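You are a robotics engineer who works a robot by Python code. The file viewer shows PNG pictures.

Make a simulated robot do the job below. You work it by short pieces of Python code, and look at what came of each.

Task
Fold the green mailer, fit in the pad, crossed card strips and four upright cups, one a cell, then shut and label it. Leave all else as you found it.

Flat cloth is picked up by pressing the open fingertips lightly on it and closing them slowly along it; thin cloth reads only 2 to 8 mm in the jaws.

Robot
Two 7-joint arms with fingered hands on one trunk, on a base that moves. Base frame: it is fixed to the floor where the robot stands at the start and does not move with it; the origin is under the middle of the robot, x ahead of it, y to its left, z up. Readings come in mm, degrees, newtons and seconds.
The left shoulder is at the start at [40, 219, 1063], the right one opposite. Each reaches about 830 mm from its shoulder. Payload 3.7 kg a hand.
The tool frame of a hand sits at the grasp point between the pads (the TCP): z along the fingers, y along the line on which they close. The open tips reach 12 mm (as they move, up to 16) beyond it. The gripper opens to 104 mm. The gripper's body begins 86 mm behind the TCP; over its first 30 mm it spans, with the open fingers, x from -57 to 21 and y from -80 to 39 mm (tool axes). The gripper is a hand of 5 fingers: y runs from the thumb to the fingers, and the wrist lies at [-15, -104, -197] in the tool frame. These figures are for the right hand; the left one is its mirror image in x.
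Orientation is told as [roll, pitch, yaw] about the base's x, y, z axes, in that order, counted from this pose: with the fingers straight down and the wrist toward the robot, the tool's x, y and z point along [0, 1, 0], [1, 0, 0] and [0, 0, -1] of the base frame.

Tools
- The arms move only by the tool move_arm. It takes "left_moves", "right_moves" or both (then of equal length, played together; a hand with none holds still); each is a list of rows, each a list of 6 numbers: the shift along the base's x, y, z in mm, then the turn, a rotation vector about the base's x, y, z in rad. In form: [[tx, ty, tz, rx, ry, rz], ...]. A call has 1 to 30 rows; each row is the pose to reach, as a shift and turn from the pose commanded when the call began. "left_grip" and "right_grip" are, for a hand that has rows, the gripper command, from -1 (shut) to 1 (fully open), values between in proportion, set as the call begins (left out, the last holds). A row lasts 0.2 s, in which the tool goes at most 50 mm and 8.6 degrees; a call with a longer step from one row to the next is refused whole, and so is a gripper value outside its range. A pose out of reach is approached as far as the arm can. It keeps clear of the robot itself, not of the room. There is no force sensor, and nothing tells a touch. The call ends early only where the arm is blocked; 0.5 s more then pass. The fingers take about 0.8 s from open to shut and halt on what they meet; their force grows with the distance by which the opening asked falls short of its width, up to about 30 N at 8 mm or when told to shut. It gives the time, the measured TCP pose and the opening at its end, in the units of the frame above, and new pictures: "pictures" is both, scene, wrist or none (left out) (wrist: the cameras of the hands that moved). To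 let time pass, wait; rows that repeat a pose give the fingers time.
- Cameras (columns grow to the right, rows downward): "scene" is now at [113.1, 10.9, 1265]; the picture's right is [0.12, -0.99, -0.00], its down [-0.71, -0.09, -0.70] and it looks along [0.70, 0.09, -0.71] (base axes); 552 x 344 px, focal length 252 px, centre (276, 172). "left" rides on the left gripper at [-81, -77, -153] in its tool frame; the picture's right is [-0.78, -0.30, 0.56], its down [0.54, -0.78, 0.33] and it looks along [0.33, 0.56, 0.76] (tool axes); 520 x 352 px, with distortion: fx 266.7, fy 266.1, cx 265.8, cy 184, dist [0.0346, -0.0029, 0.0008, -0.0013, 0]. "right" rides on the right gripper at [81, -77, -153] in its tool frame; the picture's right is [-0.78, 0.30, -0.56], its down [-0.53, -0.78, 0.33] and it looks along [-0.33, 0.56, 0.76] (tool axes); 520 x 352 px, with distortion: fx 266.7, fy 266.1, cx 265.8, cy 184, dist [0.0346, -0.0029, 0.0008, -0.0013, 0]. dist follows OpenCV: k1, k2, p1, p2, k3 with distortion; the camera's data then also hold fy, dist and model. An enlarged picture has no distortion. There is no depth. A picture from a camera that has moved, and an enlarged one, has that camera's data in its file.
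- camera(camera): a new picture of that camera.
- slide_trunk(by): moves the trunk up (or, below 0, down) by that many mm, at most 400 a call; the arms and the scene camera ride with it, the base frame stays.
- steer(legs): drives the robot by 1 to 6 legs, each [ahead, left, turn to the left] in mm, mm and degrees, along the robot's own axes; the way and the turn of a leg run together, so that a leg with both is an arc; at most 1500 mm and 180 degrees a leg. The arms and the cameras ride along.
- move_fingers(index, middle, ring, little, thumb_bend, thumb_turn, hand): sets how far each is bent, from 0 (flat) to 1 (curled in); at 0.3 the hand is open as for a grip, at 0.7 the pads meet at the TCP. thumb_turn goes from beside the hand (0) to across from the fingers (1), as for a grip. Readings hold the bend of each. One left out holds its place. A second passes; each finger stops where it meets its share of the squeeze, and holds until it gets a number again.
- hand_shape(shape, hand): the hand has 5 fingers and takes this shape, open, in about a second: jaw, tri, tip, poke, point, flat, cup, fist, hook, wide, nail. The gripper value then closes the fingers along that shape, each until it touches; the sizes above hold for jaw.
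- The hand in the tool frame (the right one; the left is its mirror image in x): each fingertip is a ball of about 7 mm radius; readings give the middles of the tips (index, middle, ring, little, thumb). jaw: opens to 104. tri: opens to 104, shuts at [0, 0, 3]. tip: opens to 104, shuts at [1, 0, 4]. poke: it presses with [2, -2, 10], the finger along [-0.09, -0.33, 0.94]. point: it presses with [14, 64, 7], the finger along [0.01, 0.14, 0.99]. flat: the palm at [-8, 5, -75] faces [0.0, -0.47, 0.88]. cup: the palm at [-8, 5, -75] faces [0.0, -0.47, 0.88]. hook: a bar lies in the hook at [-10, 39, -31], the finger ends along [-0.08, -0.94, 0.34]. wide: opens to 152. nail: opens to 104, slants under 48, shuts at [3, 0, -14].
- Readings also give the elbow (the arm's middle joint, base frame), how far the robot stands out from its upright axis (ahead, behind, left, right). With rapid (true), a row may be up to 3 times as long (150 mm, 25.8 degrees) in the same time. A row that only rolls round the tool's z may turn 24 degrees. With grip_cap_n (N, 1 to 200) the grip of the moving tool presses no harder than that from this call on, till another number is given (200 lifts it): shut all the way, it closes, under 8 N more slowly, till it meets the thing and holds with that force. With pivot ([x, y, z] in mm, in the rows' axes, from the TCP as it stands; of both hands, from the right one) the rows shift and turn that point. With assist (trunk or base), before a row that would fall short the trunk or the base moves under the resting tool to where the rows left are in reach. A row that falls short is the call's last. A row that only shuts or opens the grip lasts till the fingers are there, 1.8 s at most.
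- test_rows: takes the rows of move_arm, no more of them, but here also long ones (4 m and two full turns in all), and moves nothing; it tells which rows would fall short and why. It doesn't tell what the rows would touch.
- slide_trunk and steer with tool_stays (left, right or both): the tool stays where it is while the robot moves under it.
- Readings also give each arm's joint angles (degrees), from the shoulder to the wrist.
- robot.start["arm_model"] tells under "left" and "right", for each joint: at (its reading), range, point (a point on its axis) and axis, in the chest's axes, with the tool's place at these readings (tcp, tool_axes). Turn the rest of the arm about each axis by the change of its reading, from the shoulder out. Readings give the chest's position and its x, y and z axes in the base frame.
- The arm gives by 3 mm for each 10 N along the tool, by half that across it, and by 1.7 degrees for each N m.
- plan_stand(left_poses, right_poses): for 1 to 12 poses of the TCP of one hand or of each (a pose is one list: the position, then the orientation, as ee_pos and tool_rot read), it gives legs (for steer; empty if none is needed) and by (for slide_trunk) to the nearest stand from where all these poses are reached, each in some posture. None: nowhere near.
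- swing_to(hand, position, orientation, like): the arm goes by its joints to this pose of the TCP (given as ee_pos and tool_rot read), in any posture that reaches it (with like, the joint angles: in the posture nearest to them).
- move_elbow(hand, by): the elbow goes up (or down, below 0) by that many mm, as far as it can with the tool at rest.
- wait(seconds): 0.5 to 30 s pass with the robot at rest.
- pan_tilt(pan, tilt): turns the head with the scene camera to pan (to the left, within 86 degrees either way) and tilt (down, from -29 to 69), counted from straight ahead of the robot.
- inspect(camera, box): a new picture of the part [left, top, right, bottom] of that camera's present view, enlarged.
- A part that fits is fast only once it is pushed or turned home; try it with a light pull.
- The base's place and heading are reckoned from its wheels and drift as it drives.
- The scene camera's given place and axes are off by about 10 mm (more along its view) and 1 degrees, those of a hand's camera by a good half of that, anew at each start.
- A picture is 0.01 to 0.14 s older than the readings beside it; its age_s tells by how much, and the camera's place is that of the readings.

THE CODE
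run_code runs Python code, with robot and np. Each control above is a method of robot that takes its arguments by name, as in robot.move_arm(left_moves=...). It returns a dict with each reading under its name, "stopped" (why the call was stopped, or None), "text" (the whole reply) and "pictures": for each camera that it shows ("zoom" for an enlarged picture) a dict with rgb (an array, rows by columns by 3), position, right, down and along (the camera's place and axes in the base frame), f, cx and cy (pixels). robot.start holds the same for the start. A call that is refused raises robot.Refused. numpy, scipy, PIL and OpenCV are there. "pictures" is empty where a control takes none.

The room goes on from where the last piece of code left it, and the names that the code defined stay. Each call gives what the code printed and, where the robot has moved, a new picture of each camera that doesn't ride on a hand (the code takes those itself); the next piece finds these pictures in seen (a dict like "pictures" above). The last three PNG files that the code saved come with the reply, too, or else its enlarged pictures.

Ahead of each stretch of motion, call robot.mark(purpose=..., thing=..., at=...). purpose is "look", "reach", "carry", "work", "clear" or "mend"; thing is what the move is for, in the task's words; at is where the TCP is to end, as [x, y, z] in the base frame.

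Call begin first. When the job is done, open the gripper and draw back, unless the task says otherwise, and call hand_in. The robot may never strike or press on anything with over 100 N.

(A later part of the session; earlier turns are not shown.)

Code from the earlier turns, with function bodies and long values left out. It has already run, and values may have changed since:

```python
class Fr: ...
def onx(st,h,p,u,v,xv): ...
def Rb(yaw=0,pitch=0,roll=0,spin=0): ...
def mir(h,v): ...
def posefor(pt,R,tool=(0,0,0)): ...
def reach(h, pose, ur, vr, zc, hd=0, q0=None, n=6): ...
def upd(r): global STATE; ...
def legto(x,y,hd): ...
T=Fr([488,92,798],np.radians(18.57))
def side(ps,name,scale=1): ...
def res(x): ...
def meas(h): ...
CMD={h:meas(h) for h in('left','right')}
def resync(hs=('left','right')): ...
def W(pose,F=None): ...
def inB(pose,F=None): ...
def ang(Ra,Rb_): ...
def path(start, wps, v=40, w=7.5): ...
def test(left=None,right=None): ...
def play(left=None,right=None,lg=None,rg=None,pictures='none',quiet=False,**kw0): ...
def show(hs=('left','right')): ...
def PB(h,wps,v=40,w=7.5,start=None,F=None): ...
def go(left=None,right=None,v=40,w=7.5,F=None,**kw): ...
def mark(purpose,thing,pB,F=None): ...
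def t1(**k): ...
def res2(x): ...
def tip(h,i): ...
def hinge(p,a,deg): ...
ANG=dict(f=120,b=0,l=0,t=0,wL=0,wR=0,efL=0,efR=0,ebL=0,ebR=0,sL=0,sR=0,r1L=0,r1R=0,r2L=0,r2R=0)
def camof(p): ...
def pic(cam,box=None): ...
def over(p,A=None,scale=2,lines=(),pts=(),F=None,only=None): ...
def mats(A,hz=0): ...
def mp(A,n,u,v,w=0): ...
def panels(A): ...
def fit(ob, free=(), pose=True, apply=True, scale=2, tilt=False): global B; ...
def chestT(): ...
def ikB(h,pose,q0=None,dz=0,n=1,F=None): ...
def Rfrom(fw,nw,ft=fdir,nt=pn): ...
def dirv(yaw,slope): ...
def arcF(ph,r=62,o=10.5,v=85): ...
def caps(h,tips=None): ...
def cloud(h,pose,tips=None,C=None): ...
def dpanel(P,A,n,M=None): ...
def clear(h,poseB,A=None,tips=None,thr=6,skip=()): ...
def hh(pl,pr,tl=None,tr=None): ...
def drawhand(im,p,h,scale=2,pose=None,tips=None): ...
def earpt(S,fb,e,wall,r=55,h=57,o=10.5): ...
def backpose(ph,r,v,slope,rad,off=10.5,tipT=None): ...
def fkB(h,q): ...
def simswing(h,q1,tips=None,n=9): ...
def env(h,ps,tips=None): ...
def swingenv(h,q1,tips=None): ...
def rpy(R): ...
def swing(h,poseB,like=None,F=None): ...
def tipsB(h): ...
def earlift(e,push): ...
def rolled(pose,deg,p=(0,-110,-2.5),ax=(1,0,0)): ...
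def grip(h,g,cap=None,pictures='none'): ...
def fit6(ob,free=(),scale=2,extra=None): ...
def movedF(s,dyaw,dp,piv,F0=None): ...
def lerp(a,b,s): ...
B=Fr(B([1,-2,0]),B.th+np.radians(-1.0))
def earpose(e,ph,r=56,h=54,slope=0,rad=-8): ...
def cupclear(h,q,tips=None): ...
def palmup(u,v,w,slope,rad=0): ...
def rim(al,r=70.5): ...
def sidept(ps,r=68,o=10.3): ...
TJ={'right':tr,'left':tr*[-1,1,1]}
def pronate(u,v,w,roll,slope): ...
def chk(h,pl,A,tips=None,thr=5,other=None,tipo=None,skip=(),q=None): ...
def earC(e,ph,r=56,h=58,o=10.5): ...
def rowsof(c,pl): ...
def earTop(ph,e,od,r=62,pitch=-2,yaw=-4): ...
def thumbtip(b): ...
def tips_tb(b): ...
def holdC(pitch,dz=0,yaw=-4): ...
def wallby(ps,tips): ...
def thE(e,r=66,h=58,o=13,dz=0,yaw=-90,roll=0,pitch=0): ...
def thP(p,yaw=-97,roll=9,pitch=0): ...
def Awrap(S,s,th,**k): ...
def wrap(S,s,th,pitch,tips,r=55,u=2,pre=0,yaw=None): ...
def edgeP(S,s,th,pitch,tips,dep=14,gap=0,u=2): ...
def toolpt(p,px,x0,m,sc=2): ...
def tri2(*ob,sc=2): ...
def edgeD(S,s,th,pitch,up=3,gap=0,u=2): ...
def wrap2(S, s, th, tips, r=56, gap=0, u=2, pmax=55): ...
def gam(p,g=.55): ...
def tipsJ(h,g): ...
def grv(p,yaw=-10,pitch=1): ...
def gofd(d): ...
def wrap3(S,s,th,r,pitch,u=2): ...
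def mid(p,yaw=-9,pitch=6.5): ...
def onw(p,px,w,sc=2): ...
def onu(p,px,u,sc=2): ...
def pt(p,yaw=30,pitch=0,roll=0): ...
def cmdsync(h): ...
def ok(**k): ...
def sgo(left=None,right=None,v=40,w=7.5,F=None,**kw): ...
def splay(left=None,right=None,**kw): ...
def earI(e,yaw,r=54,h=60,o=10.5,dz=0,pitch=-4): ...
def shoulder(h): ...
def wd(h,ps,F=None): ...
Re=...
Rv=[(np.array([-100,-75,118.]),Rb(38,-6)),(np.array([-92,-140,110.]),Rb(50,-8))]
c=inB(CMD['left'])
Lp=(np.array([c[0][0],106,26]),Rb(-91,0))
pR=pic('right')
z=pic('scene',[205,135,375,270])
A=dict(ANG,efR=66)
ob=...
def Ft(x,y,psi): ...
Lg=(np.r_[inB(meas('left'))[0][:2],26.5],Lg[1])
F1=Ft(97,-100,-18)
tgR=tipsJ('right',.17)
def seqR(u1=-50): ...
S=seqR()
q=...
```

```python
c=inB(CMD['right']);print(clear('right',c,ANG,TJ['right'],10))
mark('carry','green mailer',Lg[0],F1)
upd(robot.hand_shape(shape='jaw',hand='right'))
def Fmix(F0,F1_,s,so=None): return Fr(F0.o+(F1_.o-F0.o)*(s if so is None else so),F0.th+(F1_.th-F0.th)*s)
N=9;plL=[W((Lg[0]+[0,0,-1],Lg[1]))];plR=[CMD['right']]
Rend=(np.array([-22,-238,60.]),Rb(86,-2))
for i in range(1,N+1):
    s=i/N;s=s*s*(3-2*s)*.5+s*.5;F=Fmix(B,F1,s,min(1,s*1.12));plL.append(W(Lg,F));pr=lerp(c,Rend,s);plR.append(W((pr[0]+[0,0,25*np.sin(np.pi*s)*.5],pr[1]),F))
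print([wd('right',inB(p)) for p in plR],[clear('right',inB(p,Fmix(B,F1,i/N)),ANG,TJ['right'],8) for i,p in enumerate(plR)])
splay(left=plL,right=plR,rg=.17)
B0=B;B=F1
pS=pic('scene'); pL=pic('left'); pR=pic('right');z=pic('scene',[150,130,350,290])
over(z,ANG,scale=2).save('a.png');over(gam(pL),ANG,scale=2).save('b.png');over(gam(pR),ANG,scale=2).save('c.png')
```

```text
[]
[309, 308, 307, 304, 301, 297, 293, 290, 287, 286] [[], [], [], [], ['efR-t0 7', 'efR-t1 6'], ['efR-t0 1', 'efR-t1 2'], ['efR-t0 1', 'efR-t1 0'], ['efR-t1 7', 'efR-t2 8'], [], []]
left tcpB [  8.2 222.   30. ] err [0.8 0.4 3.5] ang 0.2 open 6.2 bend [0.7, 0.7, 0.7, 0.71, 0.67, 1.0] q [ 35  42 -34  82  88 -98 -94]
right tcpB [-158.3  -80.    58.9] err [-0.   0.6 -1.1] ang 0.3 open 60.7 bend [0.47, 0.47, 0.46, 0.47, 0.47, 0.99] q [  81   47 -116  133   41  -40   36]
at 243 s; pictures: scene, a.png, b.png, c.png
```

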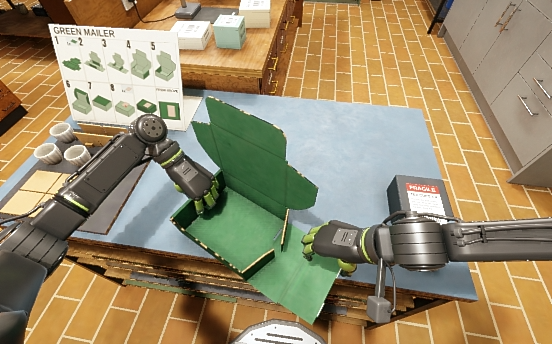

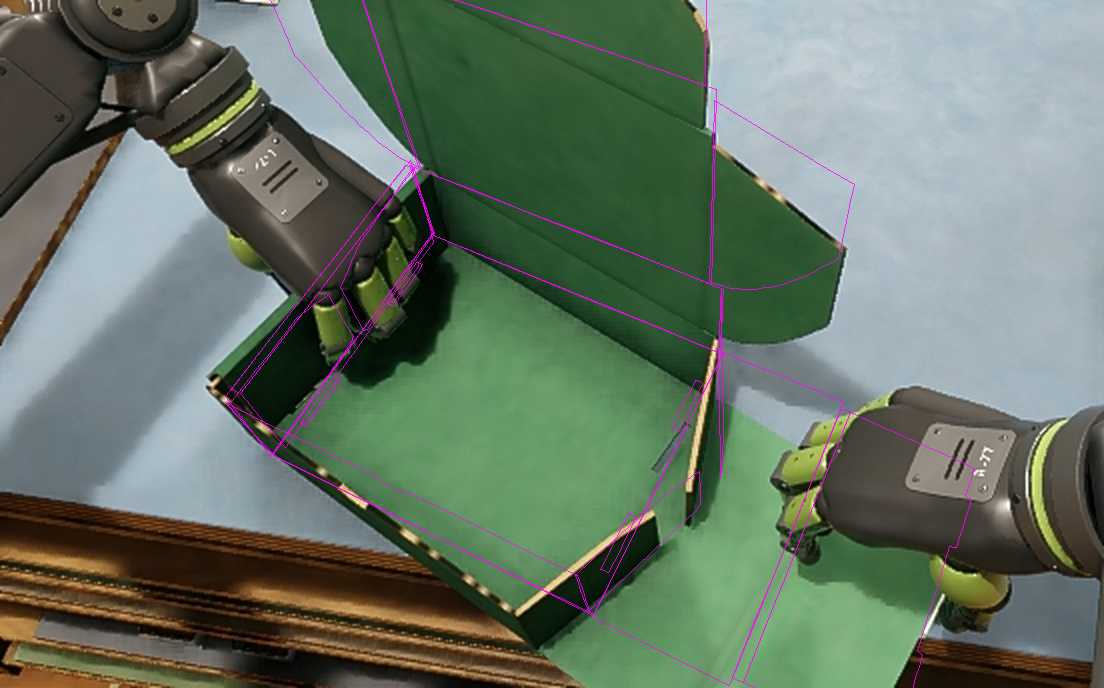

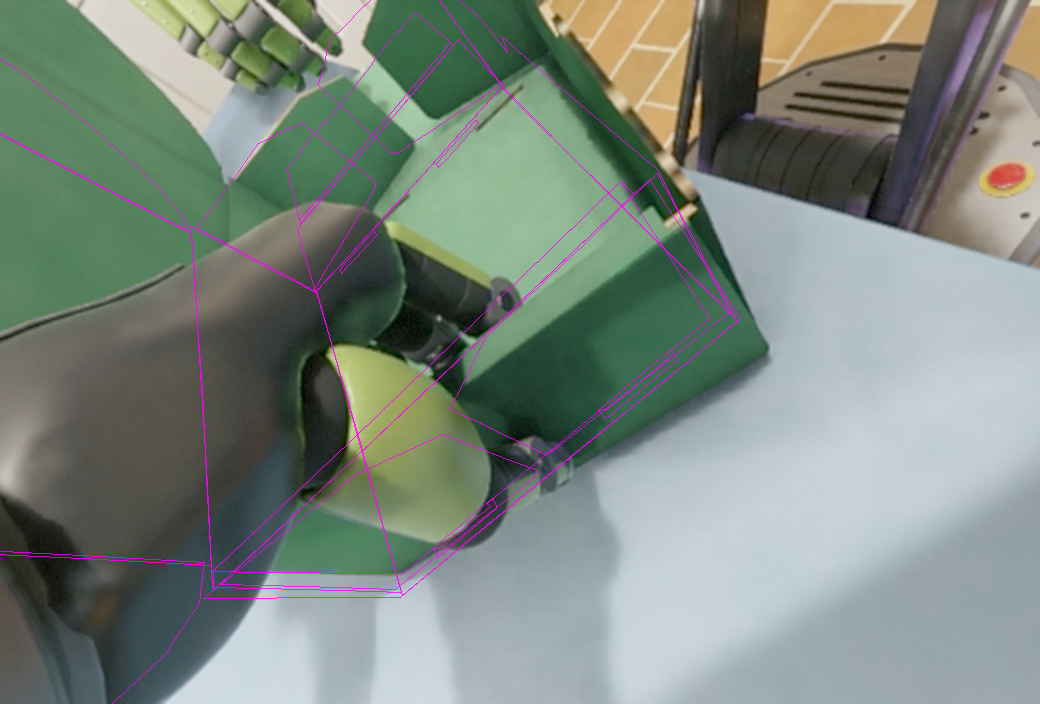

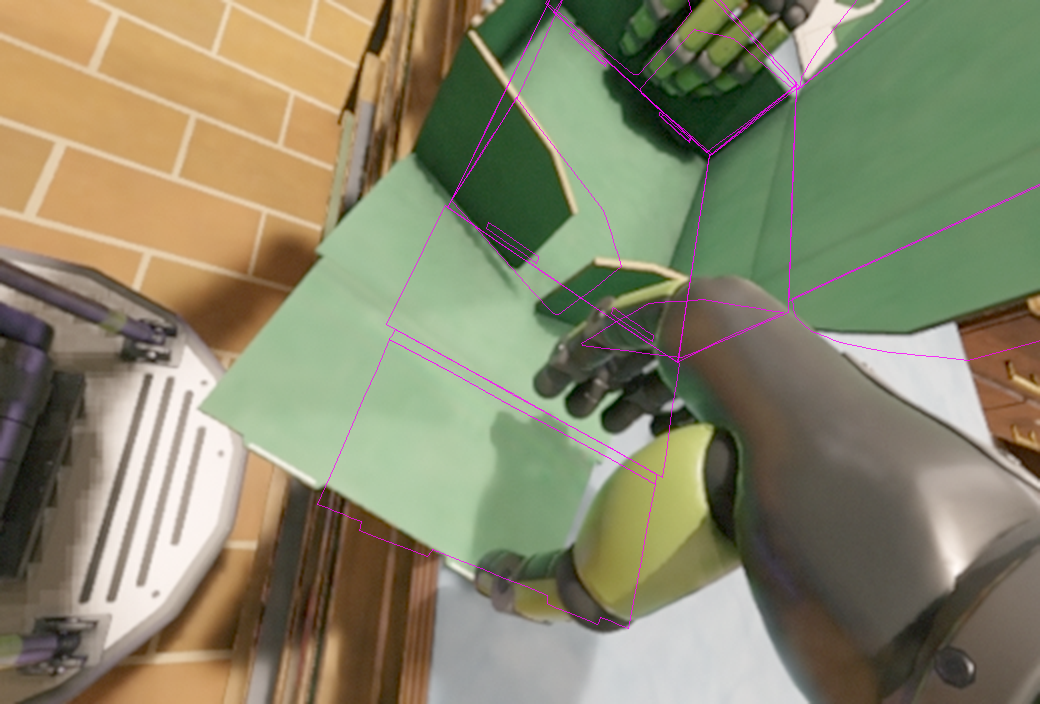

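```python
ob=[(z,'base',(86,106),(452,245)),(z,'base',(-87,-106,-1),(537,649)),(z,'front',(-164.3,105,-1.4),(210,383)),(z,'front',(-164.3,-104,-1.4),(516,613)),(z,'wingR',(237.5,-165),(830,326)),(z,'wingR',(300,-165),(845,249)),(z,'ebR',(89.3,-185),(690,522)),(z,'efR',(-146,-186,-1.4),(654,514)),(z,'ebR',(146,-186,-1.4),(690,489)),
(pR,'base',(-87,-106,-1),(415,154)),(pR,'sideR',(-87.5,-185.5),(318,252)),(pR,'inR',(-80,-267.7),(200,408)),(pR,'efR',(-146,-186,-1.4),(574,212)),(pR,'efR',(-89.3,-185),(517,268)),(pR,'ebR',(146,-186,-1.4),(597,261)),(pL,'base',(-87.5,108,-2.5),(768,355)),(pL,'base',(87.5,108,-2.5),(405,573))]
A6,F6,x6=fit6(ob,free=('f','b','efR','ebR'))
fit(ob,free=('f','b','efR','ebR'))
print(T.inv(B.o),np.degrees(B.th-T.th));show()
over(z,ANG,scale=2).save('a.png');over(gam(pR),ANG,scale=2).save('c.png')
for p in [(0,-90),(17,-86),(-17,-86),(40,-200),(50,-190),(0,-268),(-20,-246),(30,-246)]: print(p,T.inv(B(np.r_[p,0.])).round())
```

```text
pose [-13.4   2.   -1.9  -0.2   1.4  -8.4] {'f': np.float64(86.5), 'b': np.float64(91.3), 'efR': np.float64(73.4), 'ebR': np.float64(68.1)} res [1.5 2.1 2.5 0.3 1.6 0.5 3.1 1.3 1.4 2.4 2.  1.2 2.1 1.6 0.1 1.6 1.9]
shift [-13.9   2.3] turn -8.27 {'f': np.float64(88.3), 'b': np.float64(90.5), 'efR': np.float64(74.0), 'ebR': np.float64(67.4)} res [2.5 2.5 2.7 0.3 1.7 0.6 2.6 1.2 1.4 2.9 1.7 0.9 1.8 1.4 0.9 0.7 3.8]
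[ 84.52 -93.53   4.38] -26.269804681178513
left tcpB [-10.9 104.3  30. ] err [0.4 0.8 3.5] ang 0.2 open 6.2 bend [0.7, 0.7, 0.7, 0.71, 0.67, 1.0] q [ 35  42 -34  82  88 -98 -94]
right tcpB [  26.2 -238.5   58.9] err [-0.3  0.5 -1.1] ang 0.3 open 60.7 bend [0.47, 0.47, 0.46, 0.47, 0.47, 0.99] q [  81   47 -116  133   41  -40   36]
(0, -90) [  45. -174.    4.]
(17, -86) [  62. -178.    4.]
(-17, -86) [  31. -163.    4.]
(40, -200) [  32. -291.    4.]
(50, -190) [  45. -286.    4.]
(0, -268) [ -34. -334.    4.]
(-20, -246) [ -42. -305.    4.]
(30, -246) [   3. -327.    4.]
at 243 s; pictures: a.png, c.png
```

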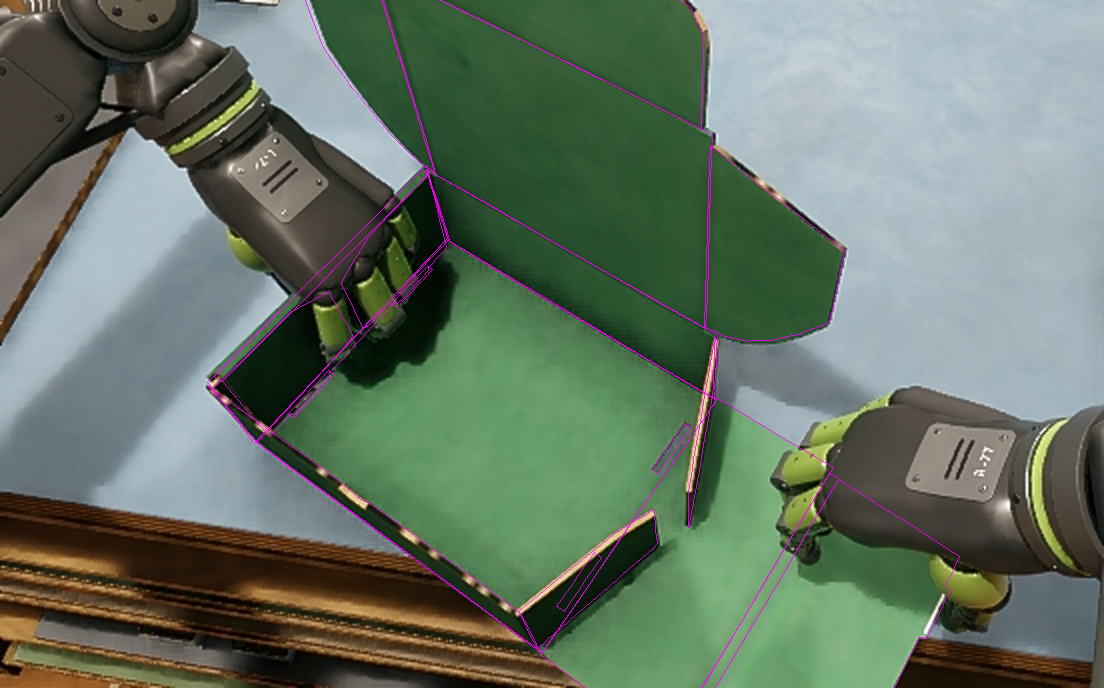

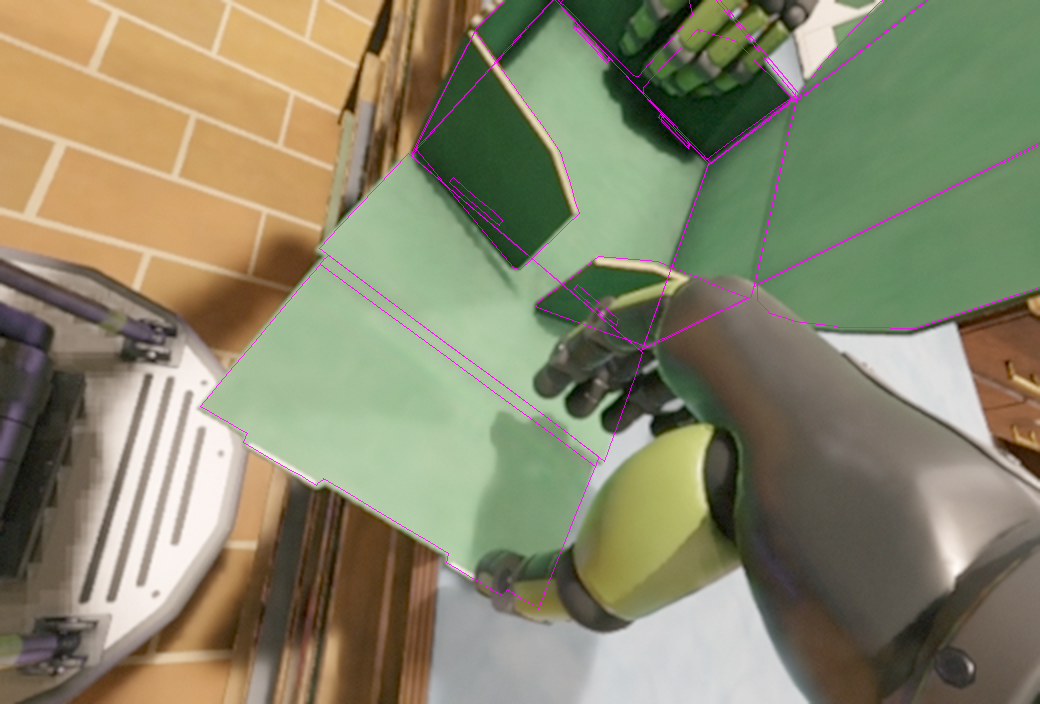

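```python
c=inB(CMD['left']);TL=TJ['left']
Rp=[(np.array([30,-250,22.]),Rb(92,-1)),(np.array([31,-251,6.]),Rb(92,-1),6)]
La=[(np.array([-11,100,100.]),Rb(-90,0),32),(np.array([-14,20,108.]),Rb(-90,0)),(np.array([-14,-88,92.]),Rb(-90,0)),(np.array([-14,-92,44.]),Rb(-90,0),25)]
Lk=[(np.array([-14,-45,36.]),Rb(-90,0),18),(np.array([-14,-29,22.]),Rb(-90,0),14),(np.array([-14,-27,5.]),Rb(-90,0),8)]
plL=PB('left',La,v=42);chk('left',plL[1:],ANG,TL,4,other=[W(Rp[-1][:2])],tipo=tgR)
print(ok(left=PB('left',La+Lk,v=42)))
mark('reach','right ears of the green mailer',La[-1][0])
sgo(right=Rp,v=25)
sgo(left=[c],lg=.3,grip_cap_n=200) if False else None
splay(left=[plL[0] if False else W((c[0]+[0,0,1],c[1]))]+plL,lg=1)
pL=pic('left');z=pic('scene',[200,170,360,300]);over(z,ANG,scale=2).save('a.png');over(gam(pL),ANG,scale=2).save('b.png');show(['right'])
```

```text
8 [-14. -92.  44.] 0 ['ebR-f2 1', 'ebR-t2 2']  333
left 9 end q [ 29.  32. -44. 109.  78. -90. -63.]
True
right tcpB [  29.5 -248.1   13.2] err [-1.5  2.9  7.2] ang 1.2 open 60.1 bend [0.48, 0.47, 0.46, 0.47, 0.46, 0.99] q [  71   49 -116  128   28  -35   39]
left tcpB [-15.  -92.4  46.6] err [-1.  -0.4  2.6] ang 0.1 open 102.5 bend [0.31, 0.3, 0.3, 0.31, 0.3, 0.97] q [ 32  34 -47 109  80 -87 -62]
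right tcpB [  29.8 -248.1   13. ] err [-1.2  2.9  7. ] ang 1.4 open 61.0 bend [0.46, 0.47, 0.46, 0.47, 0.46, 0.99] q [  71   49 -116  128   28  -36   39]
at 248 s; pictures: scene, a.png, b.png
```

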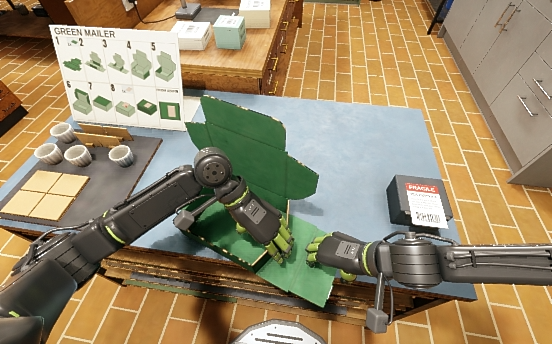

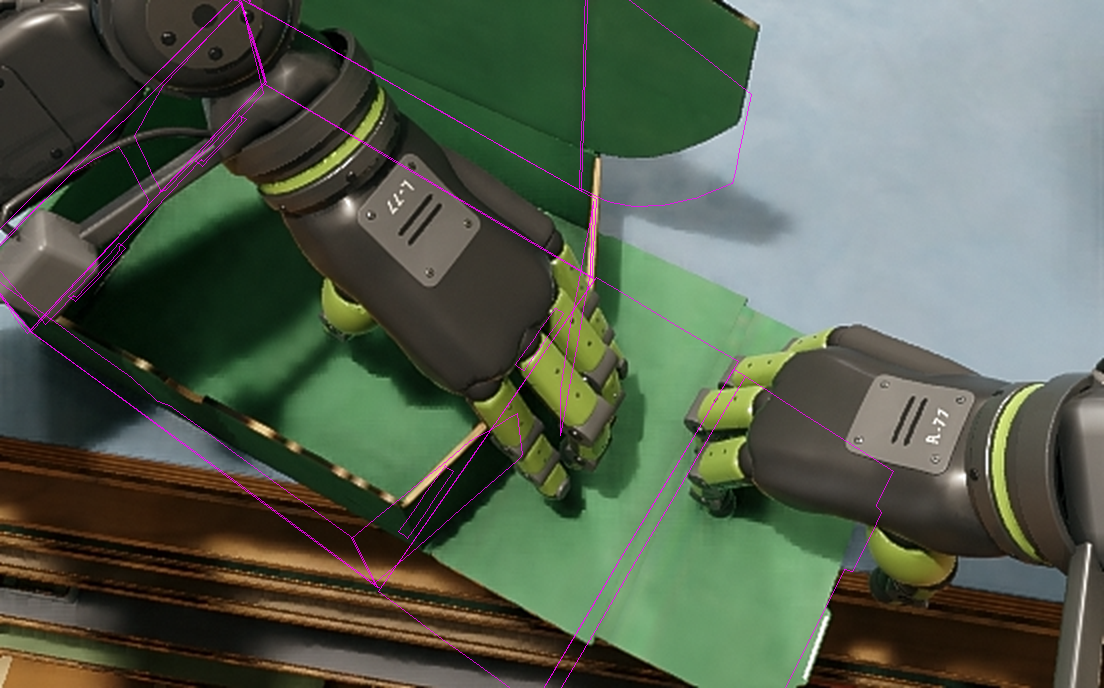

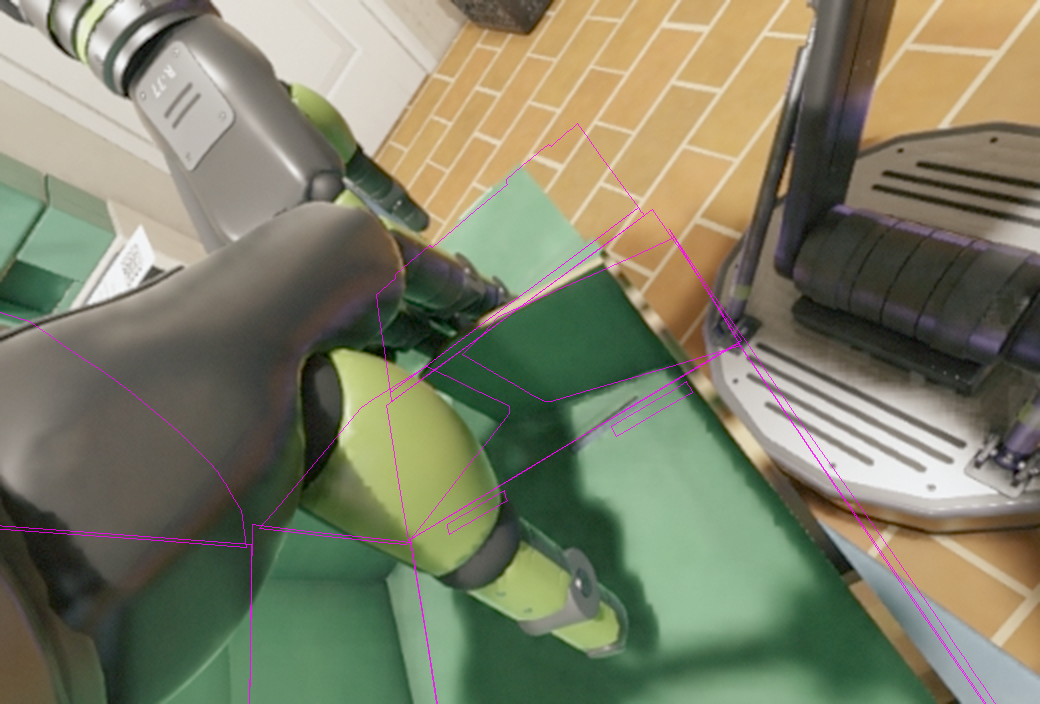

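```python
pR=pic('right')
ob=[(z,'base',(-87,-106,-1),(426,551)),(z,'front',(-164.3,-104,-1.4),(404,503)),(z,'wingR',(237.5,-165),(742,121)),(z,'wingR',(300,-165),(759,27)),(z,'sideR',(87.5,-185.5),(747,299)),(z,'sideR',(-87.5,-185.5),(591,643)),(z,'lid',(165,-97),(585,150)),
(pL,'inR',(-80,-267.7),(524,167)),(pL,'front',(-164.3,-104,-1.4),(604,255)),(pL,'base',(86,-106),(387,578))]
fit(ob,free=())
print(T.inv(B.o),np.degrees(B.th-T.th));show();print(tipsB('left'),tipsB('right'))
over(z,ANG,scale=2).save('a.png');over(gam(pR),ANG,scale=2).save('c.png')
for p in [(0,-90),(0,-268),(-20,-246),(-40,-246)]: print(p,T.inv(B(np.r_[p,0.])).round())
```

```text
shift [9.8 1. ] turn 6.16 {} res [3.  2.  0.7 0.7 1.3 3.  0.8 2.6 4.6 1.6]
[ 93.77 -97.     4.38] -20.111848081634832
left tcpB [-34.7 -90.2  46.6] err [-1.  -0.3  2.6] ang 0.1 open 102.5 bend [0.31, 0.3, 0.3, 0.31, 0.3, 0.97] q [ 32  34 -47 109  80 -87 -62]
right tcpB [  -6.9 -249.8   13. ] err [-0.9  3.   7. ] ang 1.4 open 61.0 bend [0.46, 0.47, 0.46, 0.47, 0.46, 0.99] q [  71   49 -116  128   28  -36   39]
[[ -46.5 -146.6   43.1]
 [ -30.8 -150.1   42.5]
 [ -13.1 -152.7   46.4]
 [   1.9 -150.7   64.5]
 [ -27.8  -31.4   44.5]] [[ -10.5 -211.3    9.6]
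 [   6.7 -214.     8.8]
 [  23.1 -213.4   13.2]
 [  38.9 -213.6   26.3]
 [  -9.1 -287.1    9.1]]
(0, -90) [  63. -182.    4.]
(0, -268) [   2. -349.    4.]
(-20, -246) [ -10. -321.    4.]
(-40, -246) [ -28. -314.    4.]
at 248 s; pictures: a.png, c.png
```

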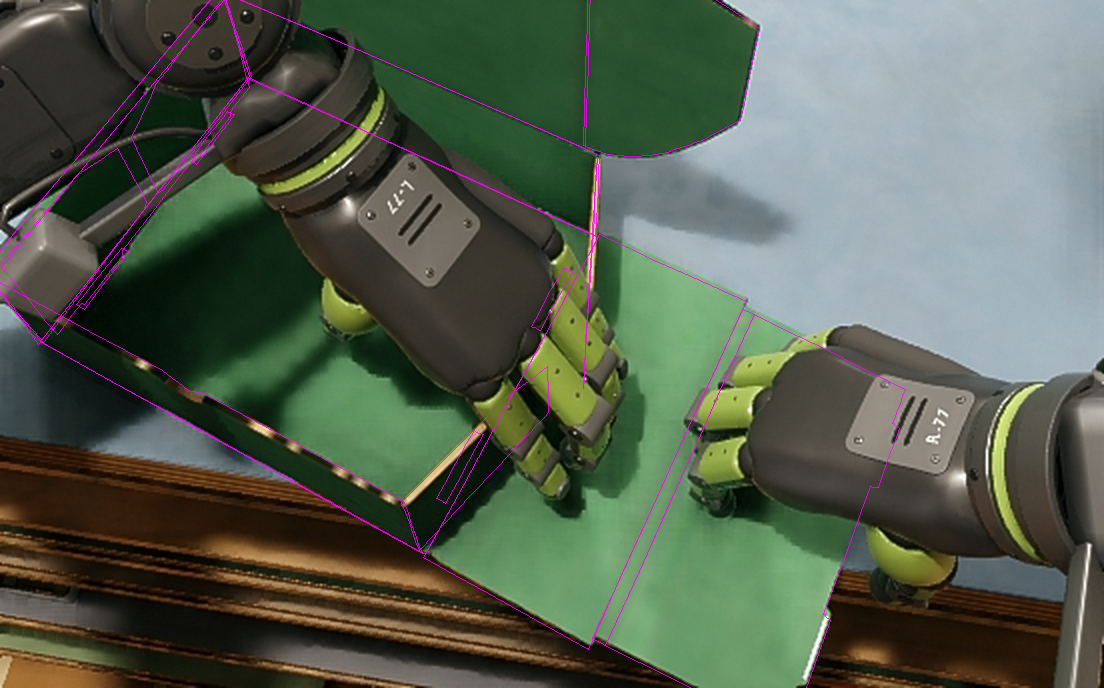

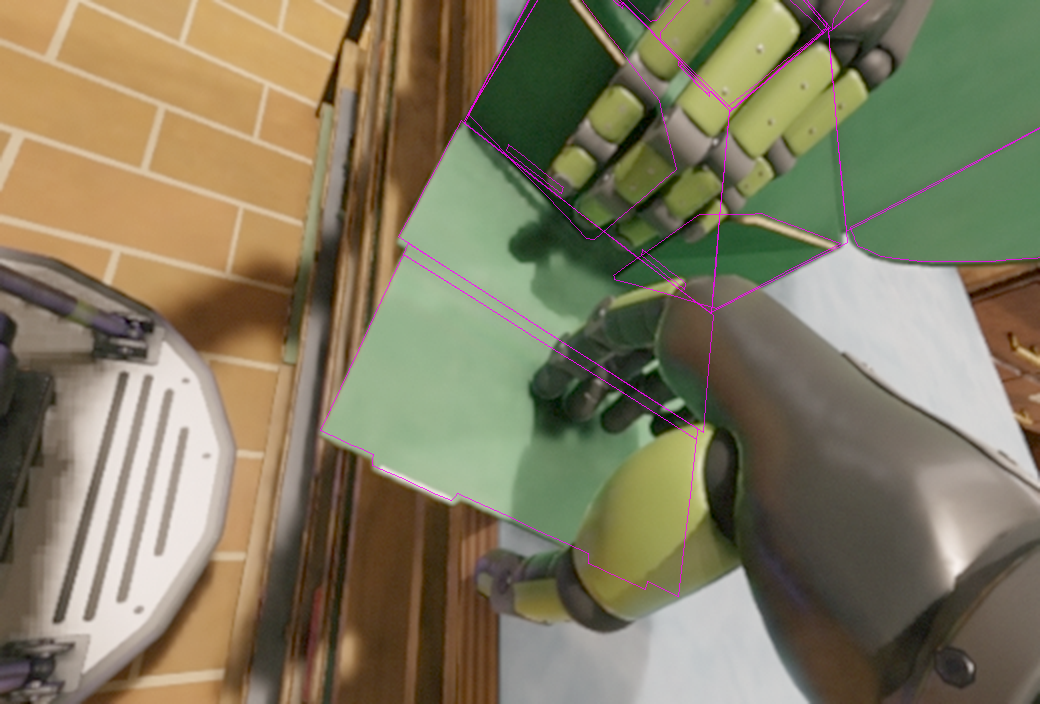

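```python
Lk=[(np.array([-15,-92,42.]),Rb(-90,0),20),(np.array([-14,-45,35.]),Rb(-90,0),18),(np.array([-14,-29,22.]),Rb(-90,0),14),(np.array([-14,-27,4.]),Rb(-90,0),8)]
mark('work','right ears of the green mailer',Lk[-1][0])
sgo(left=Lk);print(tipsB('left'))
A=dict(ANG,efR=115,ebR=115)
pL=pic('left');pR=pic('right');z=pic('scene',[200,170,360,300]);over(z,A,scale=2).save('a.png');over(gam(pL),A,scale=2).save('b.png');over(gam(pR),A,scale=2).save('c.png');show(['right'])
```

```text
left tcpB [-14.4 -27.3  10.4] err [-0.4 -0.3  6.4] ang 1.0 open 103.0 bend [0.28, 0.31, 0.3, 0.29, 0.3, 0.97] q [ 30  38 -43  99  82 -83 -72]
[[-21.  -89.1   9.5]
 [ -4.4 -86.4   7.2]
 [ 13.6 -87.2  11.3]
 [ 29.  -85.1  30. ]
 [-13.8  31.9   7.5]]
right tcpB [  -7.4 -250.2   13.4] err [-1.5  2.6  7.4] ang 1.4 open 60.6 bend [0.48, 0.47, 0.46, 0.47, 0.46, 0.99] q [  71   49 -116  128   28  -36   39]
at 250 s; pictures: scene, a.png, b.png, c.png
```

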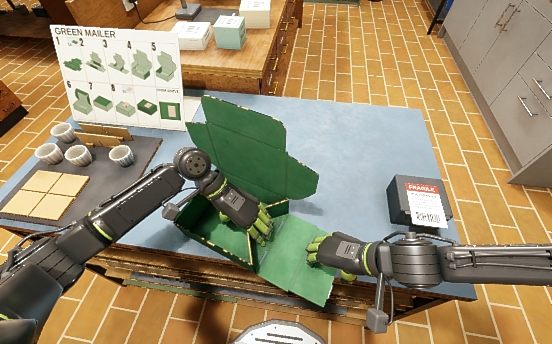

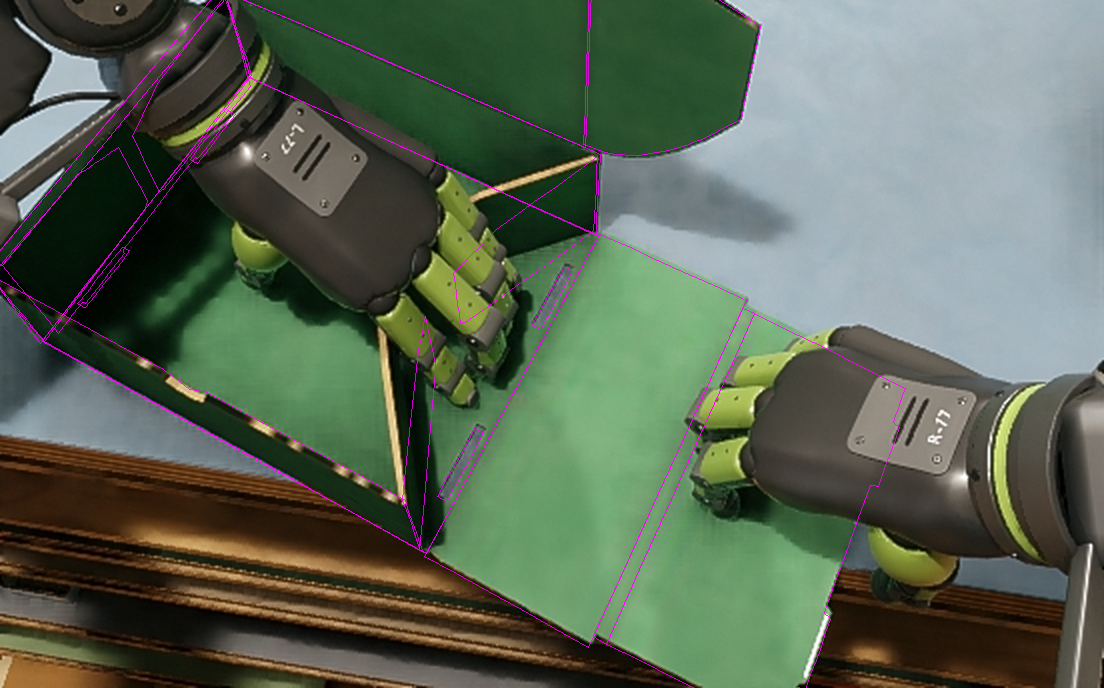

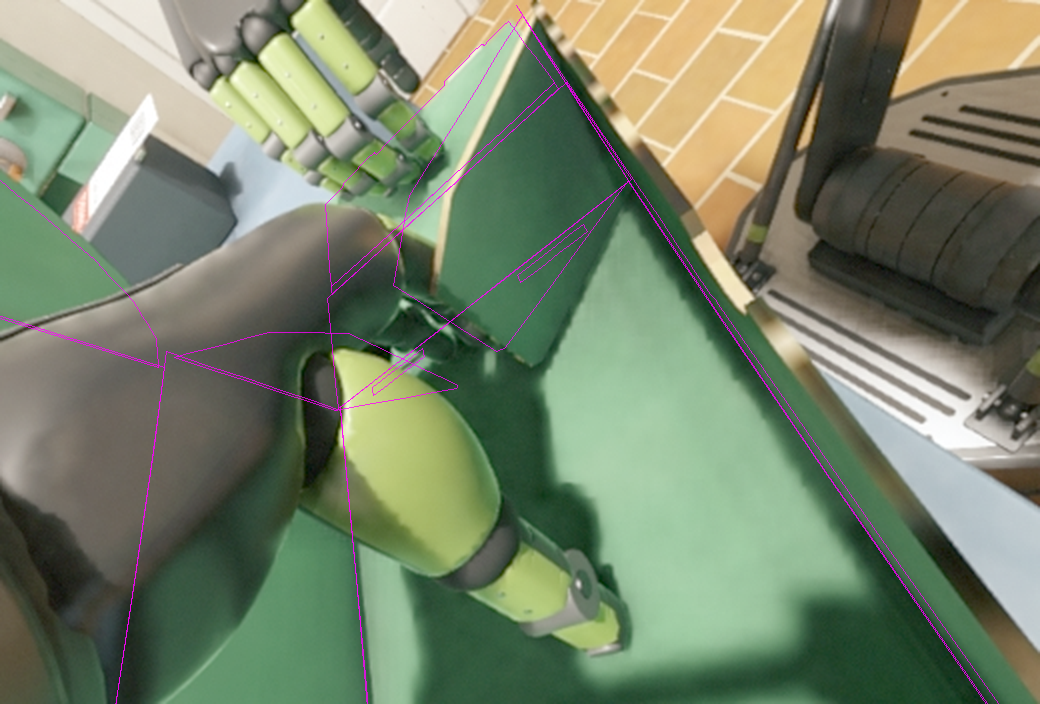

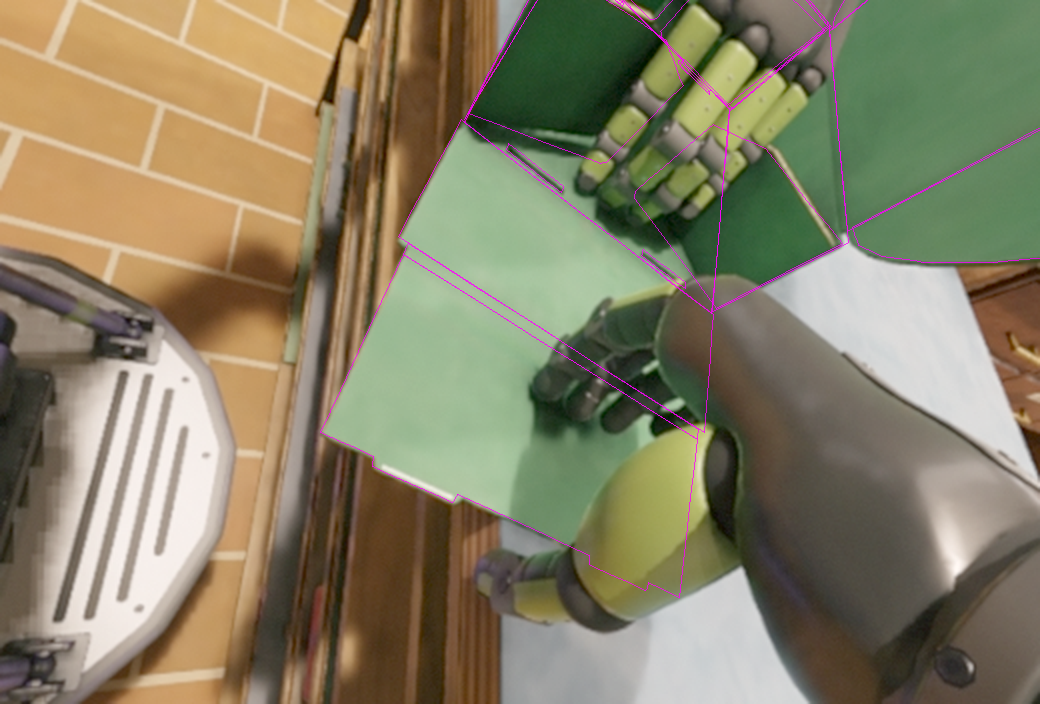

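```python
u1=-54;tgR=tipsJ('right',.17)
Ra=[(np.array([-12,-262,34.]),Rb(88,4),25),(np.array([-48,-316,20.]),Rb(90,28)),(np.array([-63,-316,-34.]),Rb(90,42)),edgeD('R',0,0,46,10,7,u=u1)+(18,)]
Rl=[edgeD('R',s,th,p,up,-1,u=u) for s,th,p,u,up in [(5,3,47,u1,10),(18,8,48,u1,9),(32,13,48,u1+5,7),(46,17,48,u1+18,5)]]
pl=PB('right',Ra,v=34);A=dict(ANG,efR=125,ebR=125)
for p in pl:
    ps=inB(p);print(ps[0].round(),wd('right',ps),clear('right',ps,A,tgR,10))
mark('reach','right side flap of the green mailer',Ra[-1][0])
splay(right=pl)
pR=pic('right');over(gam(pR),A,scale=2).save('c.png');z=pic('scene',[240,200,400,330]);over(z,A,scale=2).save('a.png')
```

```text
[ -11. -260.   33.] 291 []
[ -19. -275.   33.] 286 []
[ -31. -297.   29.] 289 []
[ -44. -314.   23.] 307 []
[ -54. -316.    8.] 338 []
[ -62. -316.  -27.] 391 ['inR-t0 9', 'inR-t1 7', 'inR-t2 8']
[ -64. -313.  -47.] 422 []
[ -64. -301.  -61.] 439 ['inR-f1 9']
right tcpB [ -65.1 -300.   -64.4] err [-0.8  1.5 -3.3] ang 0.3 open 61.4 bend [0.47, 0.46, 0.47, 0.47, 0.46, 0.99] q [ -3  55 -62  96   2  39  19]
at 252 s; pictures: scene, c.png, a.png
```

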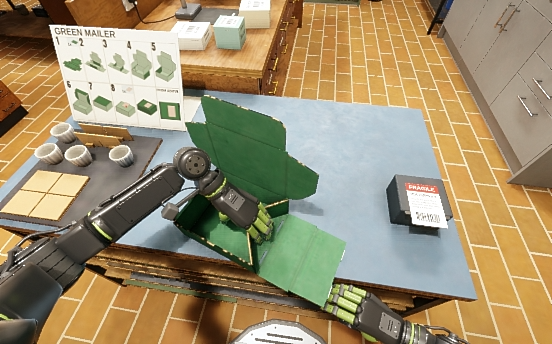

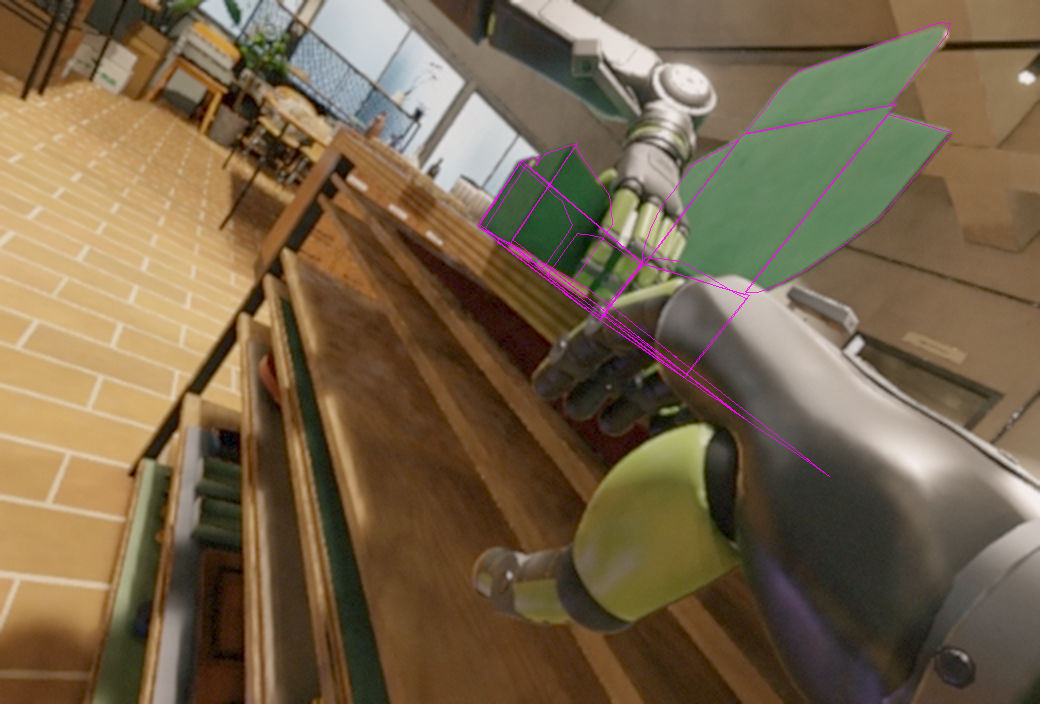

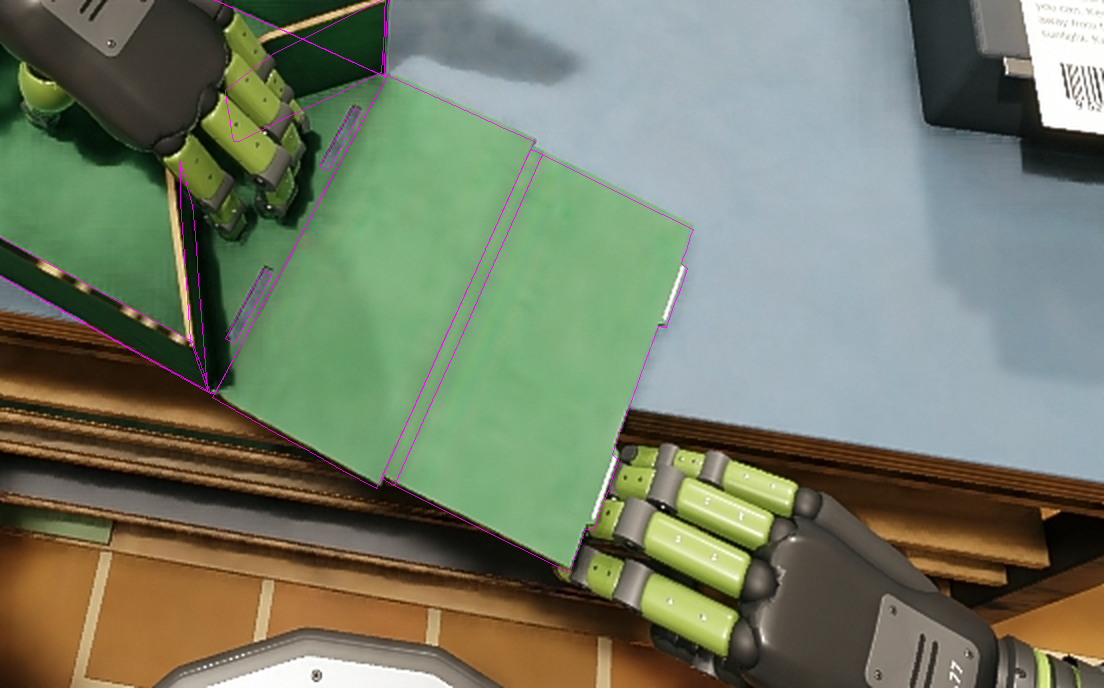

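```python
Rl2=[wrap('R',s,th,p,tgR,r,u)[0] for s,th,p,u,r in [(60,21,48,-20,59),(74,25,51,-8,58)]]
mark('work','right side wall of the green mailer',Rl2[-1][0])
for ps in Rl+Rl2: print(ps[0].round(),hh(inB(meas('left')),ps,None,tgR))
sgo(right=Rl+Rl2,v=22)
A=Awrap('R',74,25,efR=125,ebR=125)
pR=pic('right');pL=pic('left');over(gam(pR),A,scale=2).save('c.png');z=pic('scene',[200,150,360,300]);over(z,A,scale=2).save('a.png');over(gam(pL),A,scale=2).save('b.png');show(['left'])
```

```text
[ -64. -293.  -39.] t1-t2 169
[ -64. -282.    4.] f1-t2 160
[ -59. -260.   45.] f1-t2 141
[ -46. -229.   78.] f1-t1 118
[ -31. -195.  106.] f1-t1 99
[ -19. -156.  114.] palm-t1 69
right tcpB [ -18.6 -155.6  115. ] err [0.2 0.2 0.9] ang 0.2 open 61.4 bend [0.47, 0.46, 0.47, 0.47, 0.46, 0.99] q [ 22  51 -68 122   4   7  34]
left tcpB [-13.6 -27.8  10.8] err [ 0.4 -0.8  6.8] ang 1.2 open 100.5 bend [0.37, 0.3, 0.3, 0.31, 0.29, 0.97] q [ 30  38 -43  99  83 -83 -72]
at 255 s; pictures: scene, c.png, a.png, b.png
```

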